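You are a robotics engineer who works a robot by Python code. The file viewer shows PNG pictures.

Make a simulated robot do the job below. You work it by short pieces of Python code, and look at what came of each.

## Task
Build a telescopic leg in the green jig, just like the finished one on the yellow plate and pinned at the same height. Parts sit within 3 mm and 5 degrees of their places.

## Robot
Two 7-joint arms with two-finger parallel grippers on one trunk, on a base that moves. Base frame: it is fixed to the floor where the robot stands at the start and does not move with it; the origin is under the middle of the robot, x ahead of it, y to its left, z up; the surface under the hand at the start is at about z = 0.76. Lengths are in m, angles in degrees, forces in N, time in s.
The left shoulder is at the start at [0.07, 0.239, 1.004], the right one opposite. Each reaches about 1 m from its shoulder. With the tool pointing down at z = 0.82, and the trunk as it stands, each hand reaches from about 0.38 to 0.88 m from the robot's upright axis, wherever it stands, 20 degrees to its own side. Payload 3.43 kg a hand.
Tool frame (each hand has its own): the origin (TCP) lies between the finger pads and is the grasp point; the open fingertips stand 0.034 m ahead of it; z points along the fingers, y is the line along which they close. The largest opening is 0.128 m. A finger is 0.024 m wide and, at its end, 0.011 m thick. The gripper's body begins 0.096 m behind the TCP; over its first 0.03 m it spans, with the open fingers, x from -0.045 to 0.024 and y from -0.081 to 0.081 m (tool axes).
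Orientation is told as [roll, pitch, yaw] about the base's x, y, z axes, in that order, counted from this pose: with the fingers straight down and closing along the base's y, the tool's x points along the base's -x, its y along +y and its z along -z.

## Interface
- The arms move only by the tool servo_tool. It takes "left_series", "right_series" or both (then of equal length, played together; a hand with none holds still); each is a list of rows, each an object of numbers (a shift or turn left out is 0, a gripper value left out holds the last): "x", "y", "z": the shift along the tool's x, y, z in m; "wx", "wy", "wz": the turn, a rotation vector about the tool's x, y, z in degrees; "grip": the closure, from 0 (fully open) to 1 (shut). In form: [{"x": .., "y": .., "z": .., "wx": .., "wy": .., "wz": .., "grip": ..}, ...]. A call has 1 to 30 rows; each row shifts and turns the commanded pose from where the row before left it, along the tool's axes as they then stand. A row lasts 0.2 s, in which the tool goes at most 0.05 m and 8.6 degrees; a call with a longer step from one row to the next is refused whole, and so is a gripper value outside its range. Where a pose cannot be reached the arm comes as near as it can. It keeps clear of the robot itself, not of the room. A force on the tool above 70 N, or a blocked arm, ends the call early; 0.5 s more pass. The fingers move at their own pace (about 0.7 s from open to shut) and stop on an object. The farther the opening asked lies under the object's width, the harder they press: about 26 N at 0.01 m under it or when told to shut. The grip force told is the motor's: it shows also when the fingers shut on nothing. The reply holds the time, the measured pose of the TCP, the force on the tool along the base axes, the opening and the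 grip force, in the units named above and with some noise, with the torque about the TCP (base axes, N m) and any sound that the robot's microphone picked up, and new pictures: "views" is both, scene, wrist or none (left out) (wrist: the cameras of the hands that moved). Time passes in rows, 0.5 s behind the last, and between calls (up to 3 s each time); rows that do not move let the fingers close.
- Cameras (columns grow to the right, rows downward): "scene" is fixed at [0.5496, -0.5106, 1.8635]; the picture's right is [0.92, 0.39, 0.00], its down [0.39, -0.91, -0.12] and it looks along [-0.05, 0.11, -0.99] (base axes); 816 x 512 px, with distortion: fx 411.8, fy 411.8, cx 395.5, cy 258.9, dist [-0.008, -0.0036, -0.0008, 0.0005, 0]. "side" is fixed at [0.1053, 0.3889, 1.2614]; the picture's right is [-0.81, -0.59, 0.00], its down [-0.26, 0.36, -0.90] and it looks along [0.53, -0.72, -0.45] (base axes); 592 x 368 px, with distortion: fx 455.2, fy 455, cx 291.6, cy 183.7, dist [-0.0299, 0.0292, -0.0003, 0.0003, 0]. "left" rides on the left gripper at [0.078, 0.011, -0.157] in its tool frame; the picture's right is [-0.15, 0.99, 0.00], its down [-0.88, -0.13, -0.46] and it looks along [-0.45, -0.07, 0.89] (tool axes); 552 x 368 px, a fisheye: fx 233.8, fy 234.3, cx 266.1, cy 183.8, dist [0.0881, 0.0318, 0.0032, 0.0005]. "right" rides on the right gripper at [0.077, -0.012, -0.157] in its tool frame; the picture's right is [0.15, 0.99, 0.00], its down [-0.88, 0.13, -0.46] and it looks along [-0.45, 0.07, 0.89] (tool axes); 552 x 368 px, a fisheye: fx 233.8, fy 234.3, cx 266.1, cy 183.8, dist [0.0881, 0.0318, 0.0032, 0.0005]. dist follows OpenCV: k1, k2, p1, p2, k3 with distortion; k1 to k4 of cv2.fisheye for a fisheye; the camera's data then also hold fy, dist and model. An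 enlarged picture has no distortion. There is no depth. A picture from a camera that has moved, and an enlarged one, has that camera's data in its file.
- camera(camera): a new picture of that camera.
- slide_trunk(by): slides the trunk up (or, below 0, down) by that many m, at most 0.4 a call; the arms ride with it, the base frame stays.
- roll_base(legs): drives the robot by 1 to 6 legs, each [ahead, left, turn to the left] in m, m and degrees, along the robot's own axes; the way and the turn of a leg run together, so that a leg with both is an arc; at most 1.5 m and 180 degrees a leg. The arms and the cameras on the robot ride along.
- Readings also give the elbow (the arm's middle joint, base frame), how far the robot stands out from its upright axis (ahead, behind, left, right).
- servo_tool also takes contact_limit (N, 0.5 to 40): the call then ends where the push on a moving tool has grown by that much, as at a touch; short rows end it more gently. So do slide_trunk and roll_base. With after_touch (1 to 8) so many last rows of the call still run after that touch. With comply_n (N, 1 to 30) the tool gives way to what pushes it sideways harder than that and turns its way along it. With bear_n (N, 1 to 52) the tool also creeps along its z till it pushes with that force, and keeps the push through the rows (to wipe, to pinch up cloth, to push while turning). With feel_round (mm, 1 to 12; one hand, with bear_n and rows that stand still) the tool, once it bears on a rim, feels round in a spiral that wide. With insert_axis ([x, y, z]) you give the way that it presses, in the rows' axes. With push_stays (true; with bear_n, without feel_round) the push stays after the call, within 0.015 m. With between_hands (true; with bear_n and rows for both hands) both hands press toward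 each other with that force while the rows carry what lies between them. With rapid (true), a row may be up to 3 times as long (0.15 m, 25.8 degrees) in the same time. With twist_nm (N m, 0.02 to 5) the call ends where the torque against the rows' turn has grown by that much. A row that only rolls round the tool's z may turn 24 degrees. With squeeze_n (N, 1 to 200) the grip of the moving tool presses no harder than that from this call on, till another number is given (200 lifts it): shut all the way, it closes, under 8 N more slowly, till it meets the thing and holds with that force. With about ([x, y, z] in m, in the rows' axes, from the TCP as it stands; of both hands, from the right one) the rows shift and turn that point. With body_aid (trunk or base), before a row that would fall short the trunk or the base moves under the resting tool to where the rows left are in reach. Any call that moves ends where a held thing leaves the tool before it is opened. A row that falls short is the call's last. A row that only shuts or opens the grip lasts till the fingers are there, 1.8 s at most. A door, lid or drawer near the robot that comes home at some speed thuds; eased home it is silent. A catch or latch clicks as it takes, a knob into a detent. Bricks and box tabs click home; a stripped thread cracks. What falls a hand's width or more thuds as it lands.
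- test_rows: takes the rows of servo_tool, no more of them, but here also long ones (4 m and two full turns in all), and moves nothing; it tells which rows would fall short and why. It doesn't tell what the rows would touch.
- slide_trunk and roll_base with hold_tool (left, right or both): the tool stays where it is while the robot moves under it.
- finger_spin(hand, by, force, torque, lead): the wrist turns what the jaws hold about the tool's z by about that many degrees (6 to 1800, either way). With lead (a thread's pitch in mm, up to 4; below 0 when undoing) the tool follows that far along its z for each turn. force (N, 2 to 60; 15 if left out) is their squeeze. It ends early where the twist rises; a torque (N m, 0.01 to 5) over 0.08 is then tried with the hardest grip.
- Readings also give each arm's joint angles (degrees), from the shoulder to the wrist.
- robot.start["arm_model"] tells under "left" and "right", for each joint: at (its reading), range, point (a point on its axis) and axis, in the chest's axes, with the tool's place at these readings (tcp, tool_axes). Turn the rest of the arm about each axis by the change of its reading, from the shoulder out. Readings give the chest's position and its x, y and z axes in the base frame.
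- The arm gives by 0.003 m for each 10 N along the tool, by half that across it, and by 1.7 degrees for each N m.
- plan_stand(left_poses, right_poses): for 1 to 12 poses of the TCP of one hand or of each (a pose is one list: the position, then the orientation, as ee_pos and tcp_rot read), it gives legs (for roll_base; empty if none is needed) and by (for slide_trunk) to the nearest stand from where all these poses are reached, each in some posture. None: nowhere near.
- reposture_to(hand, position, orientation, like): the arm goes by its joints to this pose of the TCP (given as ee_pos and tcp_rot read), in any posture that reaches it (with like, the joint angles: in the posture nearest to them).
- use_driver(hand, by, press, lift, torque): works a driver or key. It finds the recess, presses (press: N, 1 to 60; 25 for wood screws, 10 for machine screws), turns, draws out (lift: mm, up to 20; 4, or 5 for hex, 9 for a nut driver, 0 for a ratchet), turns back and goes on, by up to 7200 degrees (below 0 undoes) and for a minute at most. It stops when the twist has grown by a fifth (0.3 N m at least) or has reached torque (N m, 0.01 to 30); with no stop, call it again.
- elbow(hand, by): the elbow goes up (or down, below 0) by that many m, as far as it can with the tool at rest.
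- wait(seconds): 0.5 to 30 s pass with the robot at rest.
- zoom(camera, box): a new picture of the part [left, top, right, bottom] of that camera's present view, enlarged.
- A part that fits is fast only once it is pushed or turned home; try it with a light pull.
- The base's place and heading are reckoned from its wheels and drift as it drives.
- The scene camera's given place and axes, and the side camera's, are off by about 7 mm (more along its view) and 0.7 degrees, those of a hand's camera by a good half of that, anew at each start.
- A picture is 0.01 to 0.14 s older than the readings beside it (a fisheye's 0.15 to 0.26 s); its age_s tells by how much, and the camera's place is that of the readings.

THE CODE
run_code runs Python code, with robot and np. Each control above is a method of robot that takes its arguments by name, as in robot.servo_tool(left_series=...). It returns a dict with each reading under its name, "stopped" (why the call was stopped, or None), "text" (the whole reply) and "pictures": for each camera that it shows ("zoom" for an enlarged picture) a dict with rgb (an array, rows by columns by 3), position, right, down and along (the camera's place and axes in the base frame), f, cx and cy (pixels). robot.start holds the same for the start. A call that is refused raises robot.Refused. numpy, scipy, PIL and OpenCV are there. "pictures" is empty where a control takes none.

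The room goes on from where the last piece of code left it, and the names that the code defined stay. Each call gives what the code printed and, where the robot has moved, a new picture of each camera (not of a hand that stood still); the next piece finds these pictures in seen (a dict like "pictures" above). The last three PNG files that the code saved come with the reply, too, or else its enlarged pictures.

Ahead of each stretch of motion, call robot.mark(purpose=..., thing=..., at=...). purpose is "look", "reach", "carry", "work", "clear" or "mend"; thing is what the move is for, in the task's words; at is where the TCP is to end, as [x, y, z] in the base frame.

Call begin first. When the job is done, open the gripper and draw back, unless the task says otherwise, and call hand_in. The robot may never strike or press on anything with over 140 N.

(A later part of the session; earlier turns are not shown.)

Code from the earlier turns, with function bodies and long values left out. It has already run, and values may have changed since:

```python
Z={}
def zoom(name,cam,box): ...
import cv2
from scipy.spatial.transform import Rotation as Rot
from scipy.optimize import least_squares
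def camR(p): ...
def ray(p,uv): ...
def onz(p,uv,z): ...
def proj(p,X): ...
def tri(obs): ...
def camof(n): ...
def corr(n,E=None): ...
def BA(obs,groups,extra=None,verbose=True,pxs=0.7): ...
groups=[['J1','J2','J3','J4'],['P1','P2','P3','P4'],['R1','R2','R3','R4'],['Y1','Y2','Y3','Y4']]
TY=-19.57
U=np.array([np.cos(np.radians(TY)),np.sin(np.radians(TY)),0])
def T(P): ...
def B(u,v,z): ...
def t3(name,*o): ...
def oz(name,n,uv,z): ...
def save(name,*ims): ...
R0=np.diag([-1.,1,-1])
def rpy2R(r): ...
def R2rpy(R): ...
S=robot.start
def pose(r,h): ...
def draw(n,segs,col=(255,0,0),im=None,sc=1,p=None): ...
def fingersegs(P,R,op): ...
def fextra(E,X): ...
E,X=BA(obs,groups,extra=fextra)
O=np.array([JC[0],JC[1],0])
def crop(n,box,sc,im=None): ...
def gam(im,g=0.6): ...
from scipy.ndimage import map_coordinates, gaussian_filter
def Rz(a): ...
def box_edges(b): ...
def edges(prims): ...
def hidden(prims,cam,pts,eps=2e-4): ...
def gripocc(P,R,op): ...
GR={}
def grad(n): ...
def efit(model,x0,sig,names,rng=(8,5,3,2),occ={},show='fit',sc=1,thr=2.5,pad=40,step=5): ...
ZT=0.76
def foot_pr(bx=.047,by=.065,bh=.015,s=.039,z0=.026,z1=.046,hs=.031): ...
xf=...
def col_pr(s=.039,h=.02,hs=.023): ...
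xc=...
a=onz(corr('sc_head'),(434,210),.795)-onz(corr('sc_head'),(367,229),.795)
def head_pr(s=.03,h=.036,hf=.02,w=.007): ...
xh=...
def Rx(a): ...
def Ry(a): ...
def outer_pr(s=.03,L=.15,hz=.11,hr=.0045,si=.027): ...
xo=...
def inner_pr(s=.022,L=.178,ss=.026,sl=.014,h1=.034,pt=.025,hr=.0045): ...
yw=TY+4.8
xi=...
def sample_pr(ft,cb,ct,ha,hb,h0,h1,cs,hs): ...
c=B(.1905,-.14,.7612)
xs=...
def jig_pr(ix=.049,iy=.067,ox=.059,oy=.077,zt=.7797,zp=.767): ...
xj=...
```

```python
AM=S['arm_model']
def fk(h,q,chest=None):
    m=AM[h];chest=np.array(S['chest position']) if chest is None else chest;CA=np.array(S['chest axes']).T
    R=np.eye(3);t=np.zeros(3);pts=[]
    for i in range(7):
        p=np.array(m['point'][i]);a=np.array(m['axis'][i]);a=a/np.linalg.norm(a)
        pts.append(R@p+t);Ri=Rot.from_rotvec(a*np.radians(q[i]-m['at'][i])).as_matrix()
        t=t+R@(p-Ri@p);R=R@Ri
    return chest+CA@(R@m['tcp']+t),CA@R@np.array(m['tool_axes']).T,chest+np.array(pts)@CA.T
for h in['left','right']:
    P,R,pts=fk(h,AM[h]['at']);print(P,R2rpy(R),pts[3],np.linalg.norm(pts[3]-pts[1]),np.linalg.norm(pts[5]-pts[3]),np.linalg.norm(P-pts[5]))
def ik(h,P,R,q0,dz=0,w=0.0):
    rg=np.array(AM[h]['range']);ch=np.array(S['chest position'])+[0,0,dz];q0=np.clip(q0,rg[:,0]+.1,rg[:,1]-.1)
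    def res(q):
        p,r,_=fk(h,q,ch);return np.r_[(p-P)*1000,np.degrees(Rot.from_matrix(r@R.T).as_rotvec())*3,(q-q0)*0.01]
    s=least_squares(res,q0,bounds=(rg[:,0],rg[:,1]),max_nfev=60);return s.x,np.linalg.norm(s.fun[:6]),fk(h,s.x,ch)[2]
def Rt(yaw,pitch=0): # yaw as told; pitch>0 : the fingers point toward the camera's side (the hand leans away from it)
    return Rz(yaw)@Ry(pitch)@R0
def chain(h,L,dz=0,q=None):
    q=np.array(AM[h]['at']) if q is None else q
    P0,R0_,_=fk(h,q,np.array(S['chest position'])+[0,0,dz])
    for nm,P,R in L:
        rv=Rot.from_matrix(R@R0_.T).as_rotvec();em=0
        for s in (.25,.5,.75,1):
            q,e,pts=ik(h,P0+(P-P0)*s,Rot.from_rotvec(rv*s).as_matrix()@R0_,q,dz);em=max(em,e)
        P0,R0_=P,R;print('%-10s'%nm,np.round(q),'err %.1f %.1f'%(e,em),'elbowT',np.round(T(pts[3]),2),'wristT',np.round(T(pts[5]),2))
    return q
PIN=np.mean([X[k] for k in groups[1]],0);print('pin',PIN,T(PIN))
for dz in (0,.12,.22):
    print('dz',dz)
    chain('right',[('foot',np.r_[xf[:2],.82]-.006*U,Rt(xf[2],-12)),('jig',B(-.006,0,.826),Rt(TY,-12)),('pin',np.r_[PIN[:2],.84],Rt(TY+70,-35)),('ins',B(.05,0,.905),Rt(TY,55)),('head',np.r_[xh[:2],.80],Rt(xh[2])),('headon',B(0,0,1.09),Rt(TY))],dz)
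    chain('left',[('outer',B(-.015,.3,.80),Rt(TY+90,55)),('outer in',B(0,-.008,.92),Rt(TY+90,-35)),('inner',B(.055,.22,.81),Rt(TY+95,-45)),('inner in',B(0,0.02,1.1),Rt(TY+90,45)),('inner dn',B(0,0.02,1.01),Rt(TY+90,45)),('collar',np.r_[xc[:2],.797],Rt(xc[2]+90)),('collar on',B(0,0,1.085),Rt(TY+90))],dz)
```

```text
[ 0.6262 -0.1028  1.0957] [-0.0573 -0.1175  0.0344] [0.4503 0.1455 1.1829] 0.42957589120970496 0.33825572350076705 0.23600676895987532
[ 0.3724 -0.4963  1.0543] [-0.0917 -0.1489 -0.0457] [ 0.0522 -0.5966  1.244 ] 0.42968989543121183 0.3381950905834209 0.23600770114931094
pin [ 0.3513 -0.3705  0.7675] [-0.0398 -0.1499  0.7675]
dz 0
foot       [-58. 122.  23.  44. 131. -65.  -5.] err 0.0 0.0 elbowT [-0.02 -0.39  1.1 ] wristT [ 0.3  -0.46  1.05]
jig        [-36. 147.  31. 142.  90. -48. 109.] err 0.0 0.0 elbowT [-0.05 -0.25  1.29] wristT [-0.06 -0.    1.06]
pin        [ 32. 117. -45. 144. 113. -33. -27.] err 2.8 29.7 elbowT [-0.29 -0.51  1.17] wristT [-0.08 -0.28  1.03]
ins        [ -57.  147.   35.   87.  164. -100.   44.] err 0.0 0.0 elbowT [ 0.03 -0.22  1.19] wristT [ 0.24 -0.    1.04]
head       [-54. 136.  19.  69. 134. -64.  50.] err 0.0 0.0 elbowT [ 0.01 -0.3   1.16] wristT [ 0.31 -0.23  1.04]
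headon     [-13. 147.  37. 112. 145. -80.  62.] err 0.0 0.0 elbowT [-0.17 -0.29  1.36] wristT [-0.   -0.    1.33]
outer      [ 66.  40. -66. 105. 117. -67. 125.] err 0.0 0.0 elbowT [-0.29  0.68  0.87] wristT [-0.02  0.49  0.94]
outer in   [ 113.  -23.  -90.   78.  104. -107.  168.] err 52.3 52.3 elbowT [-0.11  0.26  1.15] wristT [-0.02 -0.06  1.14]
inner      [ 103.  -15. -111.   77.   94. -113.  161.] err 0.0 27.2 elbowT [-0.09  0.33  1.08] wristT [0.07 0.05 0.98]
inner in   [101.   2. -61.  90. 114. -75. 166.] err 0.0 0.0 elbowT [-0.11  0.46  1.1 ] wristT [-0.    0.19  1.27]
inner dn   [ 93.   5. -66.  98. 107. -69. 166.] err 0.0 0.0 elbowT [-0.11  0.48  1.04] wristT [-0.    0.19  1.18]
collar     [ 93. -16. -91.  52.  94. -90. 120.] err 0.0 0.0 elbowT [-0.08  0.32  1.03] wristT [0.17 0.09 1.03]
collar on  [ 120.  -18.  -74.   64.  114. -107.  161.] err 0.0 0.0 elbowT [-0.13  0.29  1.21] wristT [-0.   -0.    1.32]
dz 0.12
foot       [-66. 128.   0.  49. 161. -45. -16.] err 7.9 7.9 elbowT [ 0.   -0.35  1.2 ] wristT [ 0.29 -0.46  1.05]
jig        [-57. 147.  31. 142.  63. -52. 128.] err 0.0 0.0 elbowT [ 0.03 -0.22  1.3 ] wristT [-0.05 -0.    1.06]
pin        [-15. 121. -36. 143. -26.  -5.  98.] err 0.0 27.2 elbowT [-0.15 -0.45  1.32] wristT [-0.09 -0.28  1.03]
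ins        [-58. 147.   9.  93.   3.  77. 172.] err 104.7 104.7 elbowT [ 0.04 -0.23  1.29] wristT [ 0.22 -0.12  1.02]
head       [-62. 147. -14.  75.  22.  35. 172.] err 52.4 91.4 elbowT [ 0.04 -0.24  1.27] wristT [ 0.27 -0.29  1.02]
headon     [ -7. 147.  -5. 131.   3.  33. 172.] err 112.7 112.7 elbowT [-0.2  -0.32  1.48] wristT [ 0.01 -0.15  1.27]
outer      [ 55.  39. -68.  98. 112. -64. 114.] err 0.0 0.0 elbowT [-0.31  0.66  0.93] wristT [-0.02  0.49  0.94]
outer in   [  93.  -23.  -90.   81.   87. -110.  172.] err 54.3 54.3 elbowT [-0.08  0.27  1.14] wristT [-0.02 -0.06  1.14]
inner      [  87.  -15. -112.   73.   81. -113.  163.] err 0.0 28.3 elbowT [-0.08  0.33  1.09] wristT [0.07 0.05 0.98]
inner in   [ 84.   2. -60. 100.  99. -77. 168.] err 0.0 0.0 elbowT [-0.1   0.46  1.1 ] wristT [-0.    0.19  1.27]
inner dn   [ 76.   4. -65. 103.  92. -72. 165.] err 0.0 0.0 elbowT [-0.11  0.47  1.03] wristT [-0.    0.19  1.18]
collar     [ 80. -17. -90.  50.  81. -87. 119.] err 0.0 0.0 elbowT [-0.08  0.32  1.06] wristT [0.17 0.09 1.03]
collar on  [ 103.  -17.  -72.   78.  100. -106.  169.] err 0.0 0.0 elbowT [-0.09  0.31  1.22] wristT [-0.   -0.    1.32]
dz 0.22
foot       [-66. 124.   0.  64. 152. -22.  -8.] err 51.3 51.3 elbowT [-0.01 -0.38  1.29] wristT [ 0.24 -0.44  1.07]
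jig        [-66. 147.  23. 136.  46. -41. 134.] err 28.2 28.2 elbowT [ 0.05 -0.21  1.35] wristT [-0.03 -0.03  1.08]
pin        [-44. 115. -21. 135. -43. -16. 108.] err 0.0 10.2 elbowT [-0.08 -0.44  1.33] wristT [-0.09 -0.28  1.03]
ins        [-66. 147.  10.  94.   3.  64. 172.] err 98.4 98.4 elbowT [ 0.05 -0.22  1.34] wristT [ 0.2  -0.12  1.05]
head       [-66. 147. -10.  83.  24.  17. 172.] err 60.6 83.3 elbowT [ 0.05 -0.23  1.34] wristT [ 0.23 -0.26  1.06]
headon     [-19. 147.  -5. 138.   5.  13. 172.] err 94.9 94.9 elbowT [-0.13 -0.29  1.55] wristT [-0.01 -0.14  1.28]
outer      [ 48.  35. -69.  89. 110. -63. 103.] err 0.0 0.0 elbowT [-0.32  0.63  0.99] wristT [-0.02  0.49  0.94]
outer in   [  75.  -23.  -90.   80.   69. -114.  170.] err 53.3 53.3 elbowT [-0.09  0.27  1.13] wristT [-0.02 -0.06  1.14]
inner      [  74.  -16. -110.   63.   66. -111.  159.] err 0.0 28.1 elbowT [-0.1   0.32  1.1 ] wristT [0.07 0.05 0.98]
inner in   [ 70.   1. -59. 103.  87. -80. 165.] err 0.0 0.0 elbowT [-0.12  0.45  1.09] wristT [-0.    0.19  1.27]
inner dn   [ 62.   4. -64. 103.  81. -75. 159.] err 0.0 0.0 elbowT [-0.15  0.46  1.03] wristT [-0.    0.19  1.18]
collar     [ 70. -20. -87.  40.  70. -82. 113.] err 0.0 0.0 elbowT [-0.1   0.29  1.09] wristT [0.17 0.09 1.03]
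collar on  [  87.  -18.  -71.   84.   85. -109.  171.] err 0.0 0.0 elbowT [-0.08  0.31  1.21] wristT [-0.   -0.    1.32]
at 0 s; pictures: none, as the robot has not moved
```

```python
def rodr(a,t):
    K=np.array([[0,-a[2],a[1]],[a[2],0,-a[0]],[-a[1],a[0],0]]);return np.eye(3)+np.sin(t)*K+(1-np.cos(t))*K@K
MD={h:dict(p=np.array(AM[h]['point']),a=np.array(AM[h]['axis'])/np.linalg.norm(AM[h]['axis'],axis=1)[:,None],at=np.array(AM[h]['at']),rg=np.array(AM[h]['range']),tcp=np.array(AM[h]['tcp']),ta=np.array(AM[h]['tool_axes']).T) for h in AM}
def fk2(h,q,ch):
    m=MD[h];R=ch[1].copy();t=ch[0].copy();pts=[];ax=[]
    for i in range(7):
        p=m['p'][i];pts.append(R@p+t);ax.append(R@m['a'][i]);Ri=rodr(m['a'][i],np.radians(q[i]-m['at'][i]));t=t+R@(p-Ri@p);R=R@Ri
    return R@m['tcp']+t,R@m['ta'],np.array(pts),np.array(ax)
def ik2(h,P,R,q,ch,it=12,g=1.0):
    rg=MD[h]['rg'];q=np.array(q,float)
    for k in range(it):
        p,r,pts,ax=fk2(h,q,ch);e=np.r_[P-p,.25*Rot.from_matrix(R@r.T).as_rotvec()]
        J=np.r_[np.cross(ax,p-pts).T,.25*ax.T]
        z=g*.06*(np.exp(-(q-rg[:,0])/15)-np.exp(-(rg[:,1]-q)/15))*(k<it-2)
        free=np.ones(7)
        for _ in range(3):
            Jf=J*free;Ji=Jf.T@np.linalg.inv(Jf@Jf.T+1e-4*np.eye(6));dq=Ji@e+(np.diag(free)-Ji@Jf)@z
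            qn=q+np.degrees(dq);bad=(qn<rg[:,0])|(qn>rg[:,1])
            if not bad.any(): break
            free[bad]=0
        q=np.clip(q+np.degrees(dq)/max(1,np.abs(dq).max()/.2),rg[:,0],rg[:,1])
    p,r,pts,ax=fk2(h,q,ch);return q,1000*np.linalg.norm(np.r_[P-p,.25*Rot.from_matrix(R@r.T).as_rotvec()]),pts
def chain(h,L,ch,q=None,pr=True,g=1.0):
    q=MD[h]['at'] if q is None else q;P0,Ra,_,_=fk2(h,q,ch);rg=MD[h]['rg'];out=[]
    for nm,P,R in L:
        rv=Rot.from_matrix(R@Ra.T).as_rotvec();em=0
        for s in np.linspace(0,1,9)[1:]:
            q,e,pts=ik2(h,P0+(P-P0)*s,Rot.from_rotvec(rv*s).as_matrix()@Ra,q,ch,g=g);em=max(em,e)
        P0,Ra=P,R;mg=np.minimum(q-rg[:,0],rg[:,1]-q).min();out.append((mg,em))
        if pr: print('%-10s'%nm,np.round(q),'mg %.0f err %.1f %.1f'%(mg,e,em),'elbowT',np.round(T(pts[3]),2),'wristT',np.round(T(pts[5]),2))
    return out
def stand(u,v,hd,dz): return (B(u,v,1.002+dz)+Rz(hd)@[.008,-.003,0],Rz(hd))
LR=[('foot',np.r_[xf[:2],.82],Rt(xf[2])),('jig',B(0,0,.826),Rt(TY)),('pin',np.r_[PIN[:2],.84],Rt(TY+70,-35)),('ins',B(.05,0,.905),Rt(TY,55)),('head',np.r_[xh[:2],.80],Rt(xh[2])),('headon',B(0,0,1.09),Rt(TY))]
LL=[('outer',B(-.015,.3,.80),Rt(TY+90,55)),('outer in',B(0,-.008,.92),Rt(TY+90,-35)),('inner',B(.055,.22,.81),Rt(TY+95,-45)),('inner in',B(0,0.02,1.1),Rt(TY+90,45)),('inner dn',B(0,0.02,1.01),Rt(TY+90,45)),('collar',np.r_[xc[:2],.797],Rt(xc[2]+90)),('collar on',B(0,0,1.085),Rt(TY+90))]
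for st in [(-.44,-.05,TY,0),(-.44,-.05,TY,-.06),(-.47,-.08,TY+10,0)]:
    print(st);chain('right',LR,stand(*st));chain('left',LL,stand(*st))
print(robot.plan_stand(right_poses=[[*P,*R2rpy(R)] for _,P,R in LR],left_poses=[[*P,*R2rpy(R)] for _,P,R in LL]))
zoom('sc_base','scene',[170,0,560,300]);zoom('side_leg','side',[380,180,592,368]);zoom('r_base','right',[280,0,500,140])
```

```text
(-0.44, -0.05, -19.57, 0)
foot       [-63. 146.  38.  62. 128. -65.  16.] mg 1 err 43.3 43.3 elbowT [-0.03 -0.51  1.15] wristT [ 0.3  -0.47  1.06]
jig        [-64. 147.  73. 128. 108. -65.  89.] mg 0 err 138.2 138.2 elbowT [-0.02 -0.5   1.16] wristT [ 0.01 -0.17  1.08]
pin        [-52. 135.  50. 143.  88. -31.  23.] mg 1 err 25.8 117.7 elbowT [-0.1  -0.58  1.19] wristT [-0.05 -0.28  1.04]
ins        [-56. 147.  63. 112. 154. -68.  66.] mg 0 err 193.8 193.8 elbowT [-0.05 -0.5   1.2 ] wristT [ 0.1  -0.2   1.12]
head       [-56. 147.  44.  95. 117. -50.  76.] mg 0 err 107.6 173.0 elbowT [-0.04 -0.5   1.19] wristT [ 0.2  -0.31  1.06]
headon     [-56. 147.  78. 108. 139. -74.  68.] mg 0 err 177.2 177.2 elbowT [-0.05 -0.5   1.21] wristT [ 0.09 -0.19  1.22]
outer      [ 71.  89. -82. 116. 140. -62.  98.] mg 24 err 0.0 0.0 elbowT [-0.32  0.62  0.99] wristT [-0.02  0.49  0.94]
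outer in   [ 143.   -8. -128.  108.  136.  -80.  167.] mg 5 err 0.0 0.0 elbowT [-0.1   0.1   1.33] wristT [-0.   -0.14  1.11]
inner      [ 127.   12. -144.  117.  108.  -83.  172.] mg 0 err 8.7 8.7 elbowT [-0.01  0.26  1.23] wristT [0.08 0.06 0.98]
inner in   [ 134.   49. -100.  119.  144.  -55.  155.] mg 17 err 0.0 0.0 elbowT [-0.14  0.49  1.21] wristT [-0.    0.19  1.27]
inner dn   [ 128.   51. -106.  128.  134.  -45.  156.] mg 16 err 0.0 0.0 elbowT [-0.13  0.5   1.18] wristT [-0.    0.19  1.18]
collar     [ 111.   29. -116.  101.  106.  -72.  136.] mg 31 err 0.0 0.0 elbowT [0.   0.37 1.13] wristT [0.17 0.09 1.03]
collar on  [ 144.   21. -108.  105.  140.  -84.  163.] mg 9 err 0.0 0.0 elbowT [-0.12  0.32  1.33] wristT [-0.   -0.    1.32]
(-0.44, -0.05, -19.57, -0.06)
foot       [-61. 146.  42.  59. 127. -73.  15.] mg 1 err 40.5 40.5 elbowT [-0.03 -0.51  1.1 ] wristT [ 0.3  -0.47  1.06]
jig        [-63. 147.  74. 120. 119. -73.  80.] mg 0 err 151.4 151.4 elbowT [-0.03 -0.5   1.11] wristT [ 0.05 -0.17  1.06]
pin        [-51. 130.  64. 144.  99. -41.  20.] mg 0 err 14.2 136.6 elbowT [-0.13 -0.6   1.12] wristT [-0.07 -0.28  1.04]
ins        [-49. 147.  62. 112. 157. -70.  66.] mg 0 err 205.6 205.6 elbowT [-0.08 -0.5   1.18] wristT [ 0.08 -0.21  1.12]
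head       [-49. 147.  41.  96. 122. -51.  73.] mg 0 err 120.2 184.3 elbowT [-0.07 -0.51  1.17] wristT [ 0.18 -0.32  1.06]
headon     [-49. 147.  74. 107. 146. -68.  63.] mg 0 err 188.6 188.6 elbowT [-0.08 -0.5   1.19] wristT [ 0.07 -0.2   1.2 ]
outer      [ 79.  90. -80. 117. 141. -68. 106.] mg 23 err 0.0 0.0 elbowT [-0.33  0.62  0.94] wristT [-0.02  0.49  0.94]
outer in   [ 145.   -5. -124.  105.  138.  -89.  165.] mg 7 err 0.0 0.0 elbowT [-0.11  0.13  1.28] wristT [-0.   -0.14  1.11]
inner      [ 132.   15. -140.  118.  111.  -89.  170.] mg 2 err 0.0 0.0 elbowT [-0.04  0.28  1.2 ] wristT [0.07 0.05 0.98]
inner in   [136.  46. -96. 112. 147. -61. 156.] mg 16 err 0.0 0.0 elbowT [-0.14  0.48  1.17] wristT [-0.    0.19  1.27]
inner dn   [130.  50. -99. 122. 139. -52. 157.] mg 15 err 0.0 0.0 elbowT [-0.13  0.5   1.13] wristT [-0.    0.19  1.18]
collar     [ 115.   30. -113.   99.  110.  -78.  135.] mg 34 err 0.0 0.0 elbowT [-0.01  0.37  1.09] wristT [0.17 0.09 1.03]
collar on  [ 147.   20. -105.   97.  143.  -92.  160.] mg 12 err 0.0 0.0 elbowT [-0.13  0.31  1.28] wristT [-0.   -0.    1.32]
(-0.47, -0.08, -9.57, 0)
foot       [-58. 138.  30.  65. 128. -65.  18.] mg 8 err 38.7 38.7 elbowT [-0.02 -0.52  1.15] wristT [ 0.3  -0.47  1.06]
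jig        [-59. 146.  65. 129. 106. -55.  96.] mg 1 err 104.7 104.7 elbowT [ 0.   -0.46  1.19] wristT [ 0.   -0.14  1.08]
pin        [-46. 129.  43. 144.  86. -31.  27.] mg 0 err 30.8 82.9 elbowT [-0.08 -0.58  1.19] wristT [-0.04 -0.27  1.04]
ins        [-55. 147.  58. 106. 156. -72.  65.] mg 0 err 156.9 156.9 elbowT [-0.01 -0.46  1.2 ] wristT [ 0.13 -0.16  1.12]
head       [-55. 147.  36.  88. 123. -53.  74.] mg 0 err 68.4 135.0 elbowT [-0.   -0.46  1.19] wristT [ 0.24 -0.28  1.05]
headon     [-60. 147.  81. 100. 135. -88.  76.] mg 0 err 161.8 161.8 elbowT [ 0.   -0.45  1.19] wristT [ 0.11 -0.13  1.22]
outer      [ 74.  70. -79. 102. 138. -71. 100.] mg 26 err 0.0 0.0 elbowT [-0.34  0.58  0.96] wristT [-0.02  0.49  0.94]
outer in   [ 132.   -9. -118.   99.  125.  -91.  166.] mg 6 err 0.0 0.0 elbowT [-0.11  0.13  1.27] wristT [-0.   -0.14  1.11]
inner      [ 119.    9. -135.  105.  101.  -91.  165.] mg 7 err 0.0 0.0 elbowT [-0.07  0.28  1.19] wristT [0.07 0.05 0.98]
inner in   [121.  39. -90. 107. 142. -62. 148.] mg 22 err 0.0 0.0 elbowT [-0.18  0.46  1.19] wristT [-0.    0.19  1.27]
inner dn   [114.  41. -92. 115. 134. -54. 148.] mg 24 err 0.0 0.0 elbowT [-0.17  0.48  1.14] wristT [-0.    0.19  1.18]
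collar     [ 105.   18. -109.   85.  106.  -77.  125.] mg 38 err 0.0 0.0 elbowT [-0.06  0.34  1.1 ] wristT [0.17 0.09 1.03]
collar on  [ 136.   15. -101.   95.  135.  -89.  156.] mg 16 err 0.0 0.0 elbowT [-0.16  0.3   1.3 ] wristT [-0.   -0.    1.32]
{'stopped': None, 'text': 'legs: [[0.075, -0.375, 0.0]]\nby: 0.3', 'legs': [[0.075, -0.375, 0.0]], 'by': 0.3, 'pictures': {}}
sc_base 1.69 times; it has an f, cx and cy of its own (510, 816, 3)
side_leg 1.97 times; it has an f, cx and cy of its own (373, 592, 3)
r_base 1.60 times; it has an f, cx and cy of its own (552, 552, 3)
at 0 s; pictures: scene, side, 038_zoom.png, 039_zoom.png, 040_zoom.png
```

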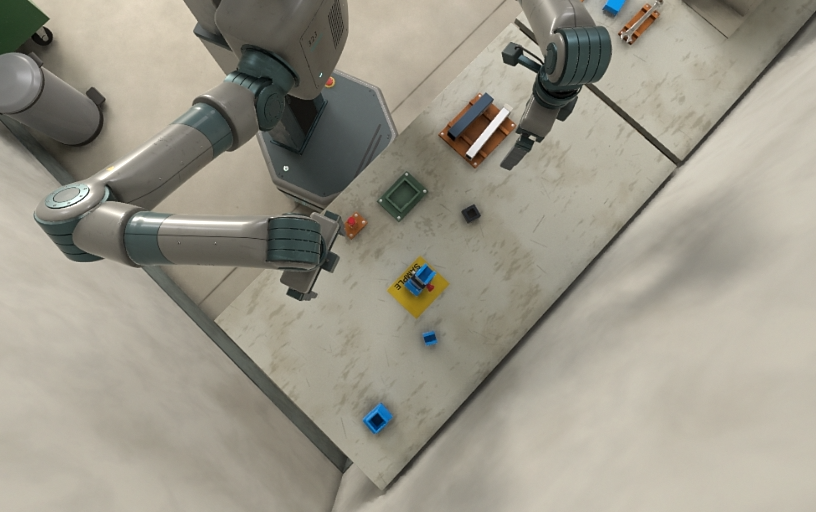

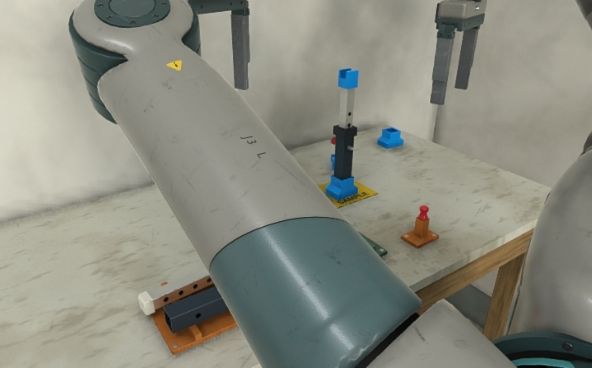

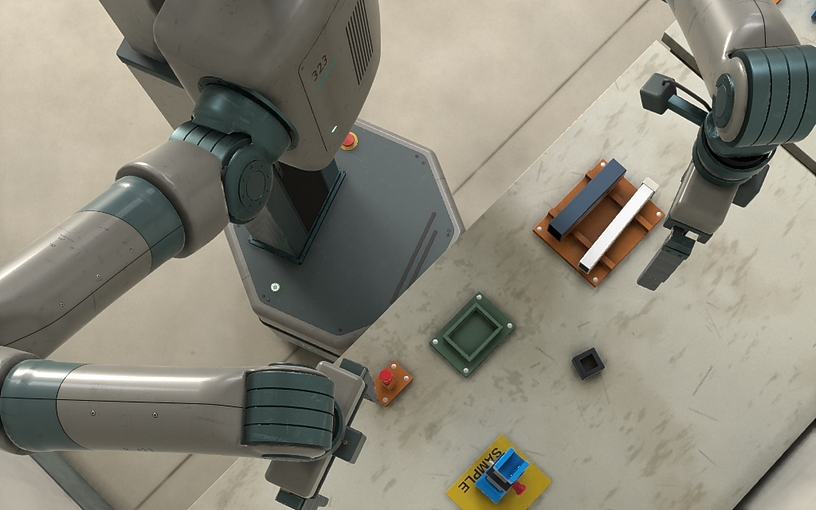

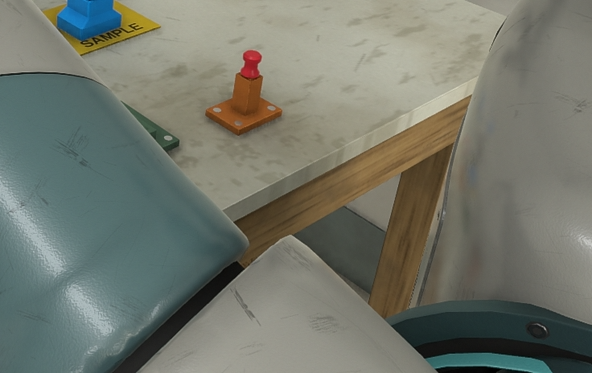

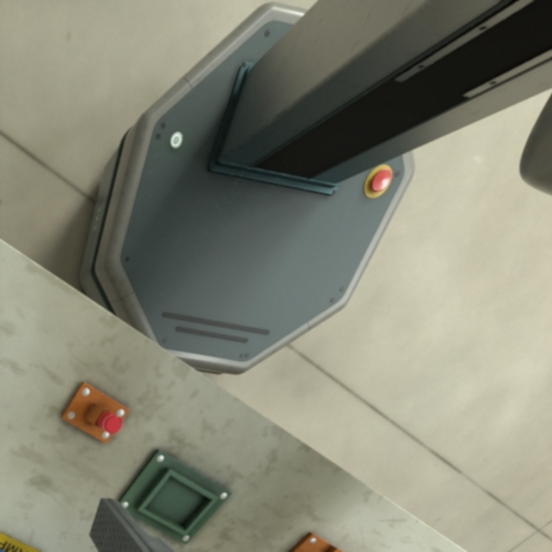

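```python
zoom('sc_all','scene',[0,0,816,512]);zoom('sc_wall','scene',[130,240,450,512])
```

```text
sc_all 0.98 times; it has an f, cx and cy of its own (510, 816, 3)
sc_wall 1.86 times; it has an f, cx and cy of its own (510, 816, 3)
at 0 s; pictures: 042_zoom.png, 043_zoom.png
```

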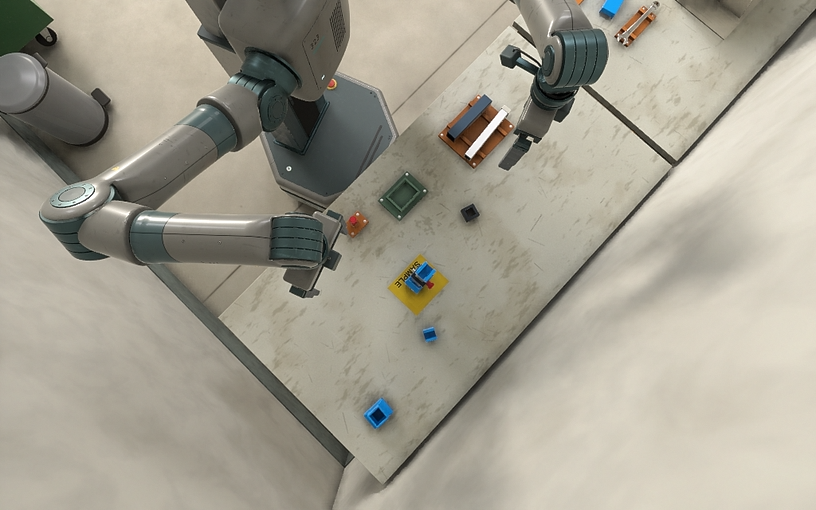

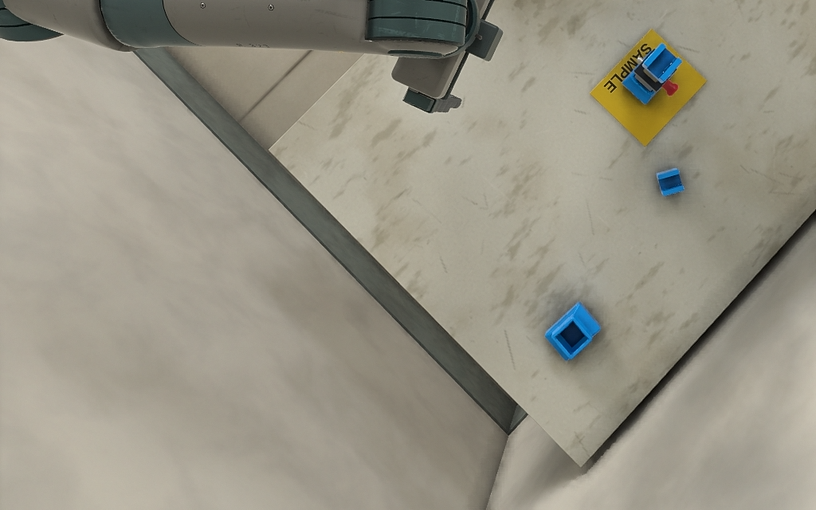

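```python
oz('wall floor','sc_wall',(165,47),0);oz('wall floor','sc_wall',(268,150),0);oz('corner','sc_wall',(519,403),0)
oz('tab1','sc_wall',(269,151),.76);oz('tab2','sc_wall',(581,466),.76);oz('tab3','sc_all',(514,25),.76)
p=corr('side_leg')
for uv in [(402,180),(455,150),(368,305)]:
    d=ray(p,uv);t=(-.075-T(p['position'])[0])/(d@U);print('leg',T(p['position']+t*d))
t3('base corner',('sc_base',(443,171)),('r_base',(345,301)))
t3('base screw',('sc_base',(340,331)),('r_base',(165,341)))
t3('base screw2',('sc_base',(449,233)),('r_base',(332,300)))
t3('estop',('sc_base',(346,139)),('r_base',(381,180)))
t3('led',('sc_base',(275,287)),('r_base',(176,140)))
qn=np.array([110,60,-100,100,120,-70,60.])
for st in [(-.44,-.05,TY,0),(-.44,-.08,TY+10,0),(-.47,-.12,0,0),(-.46,-.1,TY+10,0)]:
    print(st);chain('right',LR,stand(*st),q=qn);chain('left',LL,stand(*st))
```

```text
wall floor [-0.5168 -0.7984  0.    ] T [-714.5 -843.9    0. ]
wall floor [-0.1732 -0.9171  0.    ] T [-351.  -840.6    0. ]
corner [ 0.6238 -1.1957  0.    ] T [ 493.3 -836.2    0. ]
tab1 [ 0.122  -0.7555  0.76  ] T [-127.  -589.4  760. ]
tab2 [ 0.7026 -0.959   0.76  ] T [ 488.3 -586.7  760. ]
tab3 [0.5256 0.3619 0.76  ] T [-120.9  598.6  760. ]
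leg [-0.075  -0.4255  0.5831]
leg [-0.075  -0.5398  0.5818]
leg [-0.075  -0.421   0.3808]
base corner [0.1423 0.2143 0.2966] T [-432.7  331.1  296.6] [26.2 26.2]
base screw [ 0.268  -0.3433  0.8346] T [-127.5 -152.1  834.6] [8. 8.]
base screw2 [ 0.2358 -0.0283  0.5758] T [-263.3  133.9  575.8] [61.5 61.5]
estop [-0.0817  0.1979  0.2699] T [-638.2  240.6  269.9] [3. 3.]
led [-0.0817 -0.2025  0.2601] T [-504.1 -136.6  260.1] [1.8 1.8]
(-0.44, -0.05, -19.57, 0)
foot       [  99.   30. -105.   39.  103.  -89.   12.] mg 26 err 0.0 0.0 elbowT [ 0.02 -0.48  1.05] wristT [ 0.36 -0.47  1.06]
jig        [ 108.    9. -100.  115.  104.  -76.  103.] mg 29 err 0.0 0.0 elbowT [ 0.04 -0.33  1.13] wristT [ 0.   -0.    1.06]
pin        [ 96.  53. -90. 143.  88. -57.  21.] mg 1 err 26.8 26.8 elbowT [-0.08 -0.61  1.04] wristT [-0.05 -0.28  1.04]
ins        [  98.    3.  -99.   67.  152. -109.   69.] mg 6 err 0.0 0.0 elbowT [ 0.06 -0.28  1.06] wristT [ 0.24 -0.    1.04]
head       [ 102.   21. -111.   65.  108.  -81.   72.] mg 34 err 0.0 0.0 elbowT [ 0.04 -0.42  1.08] wristT [ 0.31 -0.23  1.04]
headon     [131.  10. -90.  95. 131. -93.  87.] mg 22 err 0.0 0.0 elbowT [-0.04 -0.33  1.29] wristT [ 0.   -0.    1.33]
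outer      [ 71.  89. -82. 116. 140. -62.  98.] mg 24 err 0.0 0.0 elbowT [-0.32  0.62  0.99] wristT [-0.02  0.49  0.94]
outer in   [ 143.   -8. -128.  108.  136.  -80.  167.] mg 5 err 0.0 0.0 elbowT [-0.1   0.1   1.33] wristT [-0.   -0.14  1.11]
inner      [ 127.   12. -144.  117.  108.  -83.  172.] mg 0 err 8.7 8.7 elbowT [-0.01  0.26  1.23] wristT [0.08 0.06 0.98]
inner in   [ 134.   49. -100.  119.  144.  -55.  155.] mg 17 err 0.0 0.0 elbowT [-0.14  0.49  1.21] wristT [-0.    0.19  1.27]
inner dn   [ 128.   51. -106.  128.  134.  -45.  156.] mg 16 err 0.0 0.0 elbowT [-0.13  0.5   1.18] wristT [-0.    0.19  1.18]
collar     [ 111.   29. -116.  101.  106.  -72.  136.] mg 31 err 0.0 0.0 elbowT [0.   0.37 1.13] wristT [0.17 0.09 1.03]
collar on  [ 144.   21. -108.  105.  140.  -84.  163.] mg 9 err 0.0 0.0 elbowT [-0.12  0.32  1.33] wristT [-0.   -0.    1.32]
(-0.44, -0.08, -9.57, 0)
foot       [ 102.   48. -106.   58.  101.  -88.   23.] mg 27 err 0.0 0.0 elbowT [ 0.03 -0.54  1.06] wristT [ 0.36 -0.47  1.06]
jig        [ 108.   16. -100.  120.  103.  -77.  110.] mg 24 err 0.0 0.0 elbowT [ 0.09 -0.32  1.13] wristT [ 0.   -0.    1.06]
pin        [ 86.  59. -76. 143.  91. -66.  23.] mg 1 err 52.9 52.9 elbowT [-0.02 -0.61  1.  ] wristT [-0.01 -0.27  1.04]
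ins        [  96.   15.  -94.   76.  149. -105.   78.] mg 10 err 0.0 20.3 elbowT [ 0.1  -0.31  1.04] wristT [ 0.24 -0.    1.04]
head       [ 103.   35. -109.   77.  103.  -81.   80.] mg 34 err 0.0 0.0 elbowT [ 0.07 -0.46  1.08] wristT [ 0.31 -0.23  1.04]
headon     [131.  16. -91.  99. 131. -94.  94.] mg 21 err 0.0 0.0 elbowT [ 0.   -0.34  1.28] wristT [ 0.   -0.    1.33]
outer      [ 73.  74. -80. 107. 138. -69.  99.] mg 26 err 0.0 0.0 elbowT [-0.34  0.59  0.96] wristT [-0.02  0.49  0.94]
outer in   [ 138.  -10. -120.  104.  130.  -86.  166.] mg 6 err 0.0 0.0 elbowT [-0.1   0.12  1.3 ] wristT [-0.   -0.14  1.11]
inner      [ 122.    8. -137.  111.  103.  -88.  169.] mg 3 err 0.0 0.0 elbowT [-0.05  0.27  1.21] wristT [0.07 0.05 0.98]
inner in   [124.  41. -92. 112. 144. -59. 149.] mg 20 err 0.0 0.0 elbowT [-0.17  0.47  1.2 ] wristT [-0.    0.19  1.27]
inner dn   [117.  43. -95. 120. 135. -51. 150.] mg 22 err 0.0 0.0 elbowT [-0.16  0.48  1.15] wristT [-0.    0.19  1.18]
collar     [ 107.   20. -111.   92.  106.  -75.  129.] mg 36 err 0.0 0.0 elbowT [-0.03  0.35  1.11] wristT [0.17 0.09 1.03]
collar on  [ 139.   16. -102.  100.  137.  -87.  158.] mg 14 err 0.0 0.0 elbowT [-0.15  0.3   1.32] wristT [-0.   -0.    1.32]
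(-0.47, -0.12, 0, 0)
foot       [ 104.   58. -107.   62.   99.  -89.   27.] mg 26 err 0.0 0.0 elbowT [ 0.03 -0.56  1.06] wristT [ 0.36 -0.47  1.06]
jig        [ 107.   23. -101.  118.  102.  -79.  112.] mg 26 err 0.0 0.0 elbowT [ 0.09 -0.32  1.12] wristT [ 0.   -0.    1.06]
pin        [ 85.  64. -74. 142.  91. -68.  27.] mg 2 err 59.1 59.1 elbowT [ 0.01 -0.6   0.99] wristT [-0.01 -0.26  1.05]
ins        [  94.   22.  -92.   75.  148. -105.   80.] mg 10 err 0.0 24.4 elbowT [ 0.11 -0.31  1.03] wristT [ 0.24 -0.    1.04]
head       [ 103.   43. -109.   78.  102.  -83.   83.] mg 32 err 0.0 0.0 elbowT [ 0.08 -0.47  1.07] wristT [ 0.31 -0.23  1.04]
headon     [131.  21. -94.  98. 130. -95.  97.] mg 20 err 0.0 0.0 elbowT [ 0.01 -0.33  1.27] wristT [ 0.   -0.    1.33]
outer      [ 77.  57. -81.  89. 137. -79.  96.] mg 27 err 0.0 0.0 elbowT [-0.35  0.54  0.95] wristT [-0.02  0.49  0.94]
outer in   [ 128.  -11. -112.   96.  118.  -96.  162.] mg 10 err 0.0 0.0 elbowT [-0.13  0.14  1.25] wristT [-0.   -0.14  1.11]
inner      [ 116.    4. -130.   98.   96.  -93.  157.] mg 15 err 0.0 0.0 elbowT [-0.11  0.27  1.17] wristT [0.07 0.05 0.98]
inner in   [115.  31. -84.  99. 142. -68. 141.] mg 22 err 0.0 0.0 elbowT [-0.22  0.43  1.17] wristT [-0.    0.19  1.27]
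inner dn   [106.  33. -84. 107. 133. -63. 143.] mg 29 err 0.0 0.0 elbowT [-0.21  0.45  1.11] wristT [-0.    0.19  1.18]
collar     [ 101.    9. -104.   75.  104.  -81.  116.] mg 32 err 0.0 0.0 elbowT [-0.09  0.3   1.08] wristT [0.17 0.09 1.03]
collar on  [132.  10. -97.  90. 132. -92. 149.] mg 23 err 0.0 0.0 elbowT [-0.19  0.27  1.29] wristT [-0.   -0.    1.32]
(-0.46, -0.1, -9.57, 0)
foot       [ 101.   44. -106.   52.  102.  -88.   22.] mg 27 err 0.0 0.0 elbowT [ 0.02 -0.54  1.06] wristT [ 0.36 -0.47  1.06]
jig        [ 108.   14. -101.  114.  104.  -77.  107.] mg 30 err 0.0 0.0 elbowT [ 0.07 -0.33  1.13] wristT [ 0.   -0.    1.06]
pin        [ 97.  56. -90. 143.  86. -60.  29.] mg 1 err 36.3 36.3 elbowT [-0.02 -0.61  1.04] wristT [-0.04 -0.27  1.04]
ins        [  97.   11.  -97.   68.  151. -107.   74.] mg 8 err 0.0 2.3 elbowT [ 0.08 -0.3   1.05] wristT [ 0.24 -0.    1.04]
head       [ 103.   31. -110.   70.  105.  -81.   78.] mg 34 err 0.0 0.0 elbowT [ 0.06 -0.45  1.08] wristT [ 0.31 -0.23  1.04]
headon     [131.  14. -92.  94. 130. -94.  92.] mg 21 err 0.0 0.0 elbowT [-0.02 -0.33  1.28] wristT [ 0.   -0.    1.33]
outer      [ 74.  72. -80. 101. 139. -73.  97.] mg 25 err 0.0 0.0 elbowT [-0.34  0.57  0.96] wristT [-0.02  0.49  0.94]
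outer in   [ 136.   -7. -121.  104.  126.  -88.  165.] mg 7 err 0.0 0.0 elbowT [-0.11  0.12  1.29] wristT [-0.   -0.14  1.11]
inner      [ 120.   11. -135.  108.  100.  -91.  166.] mg 6 err 0.0 0.0 elbowT [-0.07  0.28  1.19] wristT [0.07 0.05 0.98]
inner in   [122.  42. -90. 109. 143. -63. 147.] mg 21 err 0.0 0.0 elbowT [-0.19  0.46  1.18] wristT [-0.    0.19  1.27]
inner dn   [113.  44. -92. 117. 134. -56. 147.] mg 25 err 0.0 0.0 elbowT [-0.18  0.47  1.13] wristT [-0.    0.19  1.18]
collar     [ 105.   21. -109.   88.  105.  -78.  125.] mg 37 err 0.0 0.0 elbowT [-0.05  0.34  1.1 ] wristT [0.17 0.09 1.03]
collar on  [ 137.   18. -101.   98.  135.  -89.  156.] mg 16 err 0.0 0.0 elbowT [-0.16  0.3   1.3 ] wristT [-0.   -0.    1.32]
at 0 s; pictures: none, as the robot has not moved
```

```python
SAMP=xs[:3].copy()
def segdist(a,b,c,d):
    s=np.linspace(0,1,40)[:,None];A=a+(b-a)*s;C=c+(d-c)*s;return np.linalg.norm(A[:,None]-C[None],axis=-1).min()
def clear_s(pts): return segdist(pts[3],pts[5],SAMP,np.r_[SAMP[:2],1.04])-.04-.022
def swivels(h,P,R,q,ch,n=14):
    q,e,pts=ik2(h,P,R,q,ch,it=60);out=[(q,e,pts)]
    for sg in(1,-1):
        qq=q.copy();prev=None
        for i in range(n):
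            p,r,pt,ax=fk2(h,qq,ch);J=np.r_[np.cross(ax,p-pt).T,ax.T];nv=np.linalg.svd(J)[2][-1]
            if prev is None: nv*=sg*np.sign(nv[0])
            elif nv@prev<0: nv=-nv
            prev=nv;q2,e,pt=ik2(h,P,R,qq+nv*18,ch,it=6,g=0)
            if e>1 or np.linalg.norm(q2-qq)<3: break
            qq=q2;out.append((qq,e,pt))
    return sorted(out,key=lambda o:o[0][0])
for st in [(-.46,-.1,0,0),(-.46,-.1,0,.2),(-.46,-.1,0,.3)]:
  for t in(40,):
    print(st,t);R=Rt(TY,90-t);P=B(.095,0,.889)-R[:,2]*.02
    for q,e,pts in swivels('right',P,R,np.array([110,10,-100,70,140,-100,80.]),stand(*st)):
        if pts[3][2]>1.0: print(np.round(q),round(e,1),np.round(T(pts[3]),2),'clear %.0f'%(1000*clear_s(pts)))
LR=[('foot',np.r_[xf[:2],.82],Rt(xf[2])),('jig',B(0,0,.826),Rt(TY)),('park',B(0.0,-.3,.95),Rt(TY+110,-40)),('pin',np.r_[PIN[:2],.835],Rt(TY+110,-40)),('ins',B(.05,0,.905),Rt(TY,50)),('head',np.r_[xh[:2],.80],Rt(xh[2]+90)),('headon',B(0,0,1.09),Rt(TY+90))]
LL=[('outer',B(-.015,.3,.80),Rt(TY+90,58)),('outer in',B(0,-.008,.92),Rt(TY+90,-32)),('inner',B(.055,.25,.81),Rt(TY+95,-30)),('inner in',B(0,0.02,1.08),Rt(TY+90,60)),('inner dn',B(0,0.02,.99),Rt(TY+90,60)),('collar',np.r_[xc[:2],.797],Rt(xc[2]+90)),('collar on',B(0,0,1.085),Rt(TY+90))]
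for st in [(-.46,-.1,0,.2),(-.46,-.1,0,.28)]:
    print(st);chain('right',LR,stand(*st),q=qn);chain('left',LL,stand(*st))
for uv in [(462,232),(443,171),(262,318),(335,362)]: oz('base','sc_base',uv,.24)
print(B(-.46,-.1,0))
```

```text
(-0.46, -0.1, 0, 0) 40
[  89.   22.  -79.   68.  135. -115.   81.] 0.0 [ 0.12 -0.29  1.  ] clear -47
[  92.   22.  -85.   68.  138. -113.   78.] 0.0 [ 0.12 -0.29  1.02] clear -46
[  98.   22.  -98.   68.  146. -108.   72.] 0.0 [ 0.12 -0.29  1.06] clear -41
[ 104.   21. -111.   68.  153. -104.   65.] 0.0 [ 0.11 -0.28  1.1 ] clear -26
[ 110.   18. -123.   68.  161. -101.   58.] 0.0 [ 0.1  -0.27  1.13] clear -10
[ 112.   17. -127.   68.  164. -101.   55.] 0.0 [ 0.1  -0.26  1.14] clear -4
(-0.46, -0.1, 0, 0.2) 40
[  67.   19.  -67.   63.  111. -115.   71.] 0.0 [ 0.09 -0.27  1.05] clear -49
[  71.   20.  -76.   63.  117. -110.   69.] 0.0 [ 0.1  -0.28  1.08] clear -36
[  77.   21.  -89.   63.  125. -104.   65.] 0.0 [ 0.11 -0.28  1.11] clear -19
[  83.   20. -102.   63.  134.  -99.   60.] 0.0 [ 0.12 -0.27  1.15] clear -1
[  88.   18. -114.   63.  143.  -94.   55.] 0.0 [ 0.12 -0.26  1.18] clear 15
[  93.   16. -126.   63.  153.  -91.   49.] 0.0 [ 0.12 -0.24  1.21] clear 29
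[  98.   12. -138.   63.  163.  -88.   43.] 0.0 [ 0.11 -0.22  1.24] clear 43
(-0.46, -0.1, 0, 0.3) 40
[  59.   14.  -62.   52.   96. -115.   60.] 0.0 [ 0.06 -0.25  1.1 ] clear -21
[  60.   14.  -65.   52.   99. -114.   60.] 0.0 [ 0.07 -0.25  1.1 ] clear -19
[  64.   16.  -77.   52.  109. -108.   58.] 0.0 [ 0.08 -0.25  1.13] clear -9
[  69.   16.  -90.   52.  119. -102.   56.] 0.0 [ 0.09 -0.25  1.16] clear 4
[  74.   16. -103.   52.  129.  -97.   52.] 0.0 [ 0.1  -0.25  1.18] clear 17
[  79.   14. -115.   52.  140.  -93.   48.] 0.0 [ 0.11 -0.24  1.21] clear 30
[  83.   12. -128.   52.  150.  -89.   43.] 0.0 [ 0.11 -0.22  1.23] clear 42
[  87.    8. -139.   52.  161.  -87.   38.] 0.0 [ 0.11 -0.2   1.26] clear 53
[  88.    7. -143.   52.  164.  -86.   36.] 0.0 [ 0.1  -0.19  1.26] clear 56
(-0.46, -0.1, 0, 0.2)
foot       [  83.   58. -106.   59.   98.  -70.   24.] mg 41 err 0.0 0.0 elbowT [ 0.05 -0.54  1.17] wristT [ 0.36 -0.47  1.06]
jig        [  81.   25. -103.  119.   75.  -79.  116.] mg 25 err 0.0 0.0 elbowT [ 0.12 -0.31  1.13] wristT [ 0.   -0.    1.06]
park       [  91.   93. -104.  129.  118.  -59.  -67.] mg 15 err 0.0 0.0 elbowT [-0.15 -0.7   1.2 ] wristT [ 0.05 -0.44  1.13]
pin        [  71.   68. -105.  133.   83.  -36.  -34.] mg 11 err 0.0 0.0 elbowT [-0.02 -0.61  1.13] wristT [ 0.01 -0.29  1.02]
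ins        [  83.   24. -102.   79.  134.  -91.   69.] mg 24 err 0.0 0.0 elbowT [ 0.12 -0.31  1.15] wristT [ 0.23 -0.    1.06]
head       [  82.   44. -103.   75.   89.  -70.   -7.] mg 44 err 0.0 0.0 elbowT [ 0.09 -0.45  1.15] wristT [ 0.31 -0.23  1.04]
headon     [110.  26. -93. 120. 109. -86.  22.] mg 24 err 0.0 0.0 elbowT [ 0.1  -0.32  1.34] wristT [ 0.   -0.    1.33]
outer      [ 56.  50. -79.  78. 133. -72.  79.] mg 31 err 0.0 0.0 elbowT [-0.33  0.52  1.04] wristT [-0.02  0.5   0.93]
outer in   [ 117.  -23. -129.   98.  113.  -73.  172.] mg 0 err 0.0 0.0 elbowT [-0.08  0.09  1.36] wristT [-0.   -0.13  1.12]
inner      [  93.   14. -125.   95.   78.  -84.  161.] mg 11 err 0.0 0.0 elbowT [-0.1   0.36  1.2 ] wristT [0.07 0.13 1.01]
inner in   [ 82.  37. -80. 114. 124. -49. 135.] mg 30 err 0.0 0.0 elbowT [-0.21  0.49  1.16] wristT [-0.    0.22  1.2 ]
inner dn   [ 73.  37. -82. 113. 119. -47. 128.] mg 31 err 0.0 0.0 elbowT [-0.22  0.48  1.1 ] wristT [-0.    0.22  1.11]
collar     [  82.    6. -106.   71.   88.  -72.  119.] mg 29 err 0.0 0.0 elbowT [-0.07  0.3   1.14] wristT [0.17 0.09 1.03]
collar on  [113.   9. -98. 108. 111. -80. 166.] mg 6 err 0.0 0.0 elbowT [-0.11  0.32  1.37] wristT [-0.   -0.    1.32]
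(-0.46, -0.1, 0, 0.28)
foot       [  75.   53. -105.   50.  101.  -63.   20.] mg 42 err 0.0 0.0 elbowT [ 0.05 -0.52  1.2 ] wristT [ 0.36 -0.47  1.06]
jig        [  72.   24. -104.  113.   66.  -77.  113.] mg 31 err 0.0 0.0 elbowT [ 0.1  -0.31  1.15] wristT [ 0.   -0.    1.06]
park       [  85.   89. -113.  125.  115.  -48.  -74.] mg 19 err 0.0 0.0 elbowT [-0.13 -0.69  1.27] wristT [ 0.05 -0.44  1.13]
pin        [  62.   64. -107.  125.   79.  -29.  -38.] mg 19 err 0.0 0.0 elbowT [-0.01 -0.59  1.18] wristT [ 0.01 -0.29  1.02]
ins        [  75.   22. -100.   72.  128.  -90.   65.] mg 25 err 0.0 0.0 elbowT [ 0.11 -0.29  1.17] wristT [ 0.23 -0.    1.06]
head       [  74.   41. -102.   68.   87.  -65.  -10.] mg 45 err 0.0 0.0 elbowT [ 0.09 -0.43  1.18] wristT [ 0.31 -0.23  1.04]
headon     [100.  26. -95. 122.  98. -85.  25.] mg 22 err 0.0 0.0 elbowT [ 0.11 -0.32  1.35] wristT [ 0.   -0.    1.33]
outer      [ 51.  44. -78.  67. 132. -73.  71.] mg 32 err 0.0 0.0 elbowT [-0.32  0.5   1.08] wristT [-0.02  0.5   0.93]
outer in   [  87.  -12. -113.   89.   86. -100.  169.] mg 3 err 30.8 30.8 elbowT [-0.04  0.17  1.25] wristT [ 0.03 -0.13  1.12]
inner      [  73.   17. -108.   88.   60.  -94.  155.] mg 17 err 0.0 25.6 elbowT [-0.13  0.37  1.15] wristT [0.07 0.13 1.01]
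inner in   [ 64.  35. -69. 113. 112. -56. 135.] mg 31 err 0.0 0.0 elbowT [-0.22  0.47  1.13] wristT [-0.    0.22  1.2 ]
inner dn   [ 58.  34. -74. 108. 110. -52. 125.] mg 36 err 0.0 0.0 elbowT [-0.24  0.46  1.09] wristT [-0.    0.22  1.11]
collar     [  72.    4. -100.   64.   78.  -72.  115.] mg 27 err 0.0 0.0 elbowT [-0.09  0.29  1.14] wristT [0.17 0.09 1.03]
collar on  [ 98.   9. -93. 111.  97. -86. 171.] mg 1 err 0.0 0.0 elbowT [-0.08  0.33  1.34] wristT [-0.   -0.    1.32]
base [0.2618 0.1114 0.24  ] T [-285.6  274.2  240. ]
base [0.1555 0.2343 0.24  ] T [-426.9  354.4  240. ]
base [-0.0863 -0.28    0.24  ] T [-482.5 -211.2  240. ]
base [ 0.1188 -0.3053  0.24  ] T [-280.7 -166.3  240. ]
[-0.0279 -0.1828  0.    ]
at 0 s; pictures: none, as the robot has not moved
```

```python
def rel(Pa,Ra,Pb,Rb,grip=None):
    d=Ra.T@(np.array(Pb)-Pa);w=np.degrees(Rot.from_matrix(Ra.T@Rb).as_rotvec())
    r=dict(x=float(d[0]),y=float(d[1]),z=float(d[2]),wx=float(w[0]),wy=float(w[1]),wz=float(w[2]))
    if grip is not None: r['grip']=float(np.clip(grip,0,1))
    return r
LAST=S
def test(h,L,shift=np.zeros(3)):
    P,R=pose(LAST,h);rows=[]
    for it in L:
        Pb,Rb=it[-2]+shift,it[-1];rows.append(rel(P,R,Pb,Rb));P,R=Pb,Rb
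    try: r=robot.test_rows(**{h+'_series':rows});print(h,r['text'])
    except robot.Refused as e: print('refused',e)
sh=-B(-.47,-.11,0)
print(sh)
LL=[('pre',B(-.015,.34,.88),Rt(TY+90,58)),('outer',B(-.015,.3,.80),Rt(TY+90,58)),('up',B(-.015,.28,.92),Rt(TY+90,50)),('outer ab',B(0,-.008,.95),Rt(TY+90,-32)),('outer in',B(0,-.008,.87),Rt(TY+90,-32)),('up',B(0,-.02,1.0),Rt(TY+90,-32)),('up',B(0.05,.23,.95),Rt(TY+95,-30)),('inner',B(.055,.25,.81),Rt(TY+95,-30)),('inner in',B(0,0.02,1.08),Rt(TY+90,60)),('inner dn',B(0,0.02,.99),Rt(TY+90,60)),('collar',np.r_[xc[:2],.797],Rt(xc[2]+90)),('collar on',B(0,0,1.085),Rt(TY+90))]
test('left',LL,sh)
test('right',LR,sh)
test('right',LR,sh-[0,0,.25])
```

```text
[ 0.0407  0.1888 -0.    ]
left every row is in reach
right right hand would fall short: row 2, 3, 5, 6, 7 (row 2: joint 1, 2 at its end (1 is at the shoulder); short by 0.085 m and 0.0 degrees; another posture of the arm reaches the last pose; with body_aid the robot looks for a place from which the rows are in reach)
right right hand would fall short: row 1, 2, 3, 4, 5, 6, 7 (row 1: joint 1 at its end (1 is at the shoulder); short by 0.079 m and 3.0 degrees; another posture of the arm reaches the last pose; with body_aid the robot looks for a place from which the rows are in reach)
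at 0 s; pictures: scene, side
```

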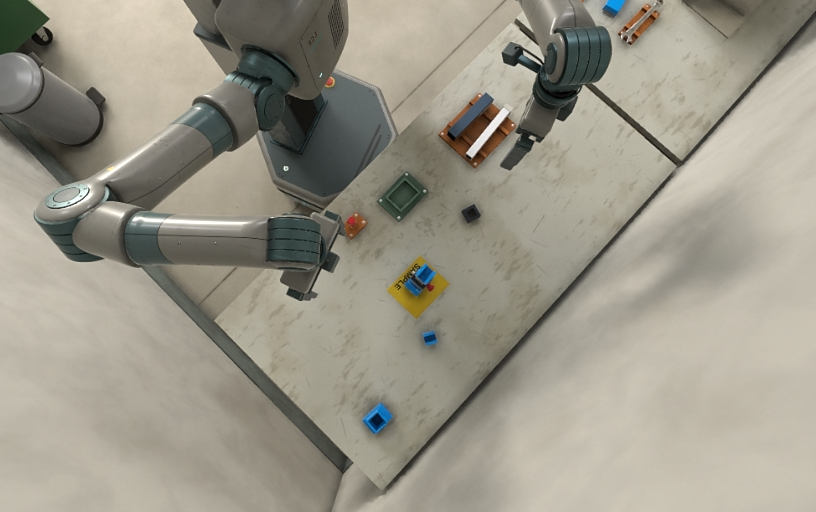

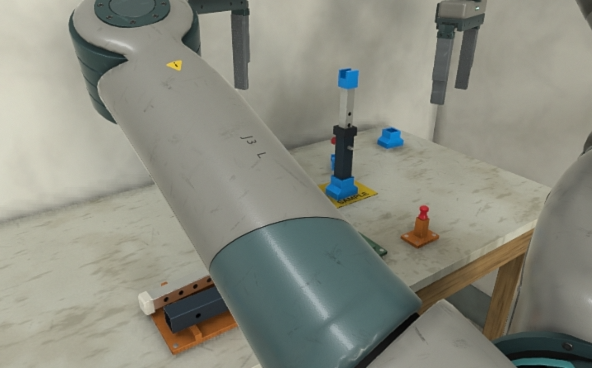

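```python
ch=stand(-.47,-.11,0,0)
Pf=np.r_[xf[:2],.93]-.02*U
qf,e,pts=ik2('right',Pf,Rt(xf[2]),np.array([104,58,-107,62,99,-89,27.]),ch,it=40);print(np.round(qf),e)
for s in np.linspace(0,1,11):
    q=MD['right']['at']*(1-s)+qf*s;p,r,pts,_=fk2('right',q,ch);print(np.round(T(p),3),np.round(T(pts[3]),3),np.round(T(pts[5]),3),np.round(R2rpy(r)))
print(T(fk2('left',MD['left']['at'],ch)[0]))
```

```text
[ 116.   58. -109.   62.  100.  -99.   26.] 7.098804982748812e-07
[ 0.051 -0.452  1.054] [-0.218 -0.653  1.243] [ 0.049 -0.451  1.29 ] [-0. -0. -0.]
[ 0.067 -0.504  1.033] [-0.231 -0.687  1.191] [ 0.06  -0.533  1.267] [ 7. -3. -9.]
[ 0.085 -0.542  0.997] [-0.23  -0.71   1.137] [ 0.076 -0.597  1.227] [ 13.  -3. -15.]
[ 0.108 -0.562  0.954] [-0.214 -0.72   1.086] [ 0.101 -0.638  1.177] [ 19.  -2. -20.]
[ 0.136 -0.563  0.911] [-0.186 -0.718  1.043] [ 0.135 -0.654  1.128] [ 23.   1. -22.]
[ 0.169 -0.549  0.874] [-0.149 -0.706  1.013] [ 0.175 -0.647  1.089] [ 24.   3. -23.]
[ 0.203 -0.525  0.849] [-0.107 -0.685  0.999] [ 0.219 -0.621  1.064] [ 24.   5. -22.]
[ 0.239 -0.498  0.84 ] [-0.065 -0.657  1.002] [ 0.26  -0.583  1.059] [ 21.   6. -21.]
[ 0.274 -0.477  0.849] [-0.027 -0.626  1.022] [ 0.296 -0.541  1.075] [ 16.   6. -21.]
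[ 0.307 -0.464  0.878] [ 0.001 -0.593  1.057] [ 0.322 -0.5    1.111] [  8.   4. -22.]
[ 0.336 -0.465  0.93 ] [ 0.017 -0.559  1.105] [ 0.336 -0.465  1.166] [ -0.  -0. -24.]
[0.1581 0.0042 1.0952]
at 0 s; pictures: none, as the robot has not moved
```

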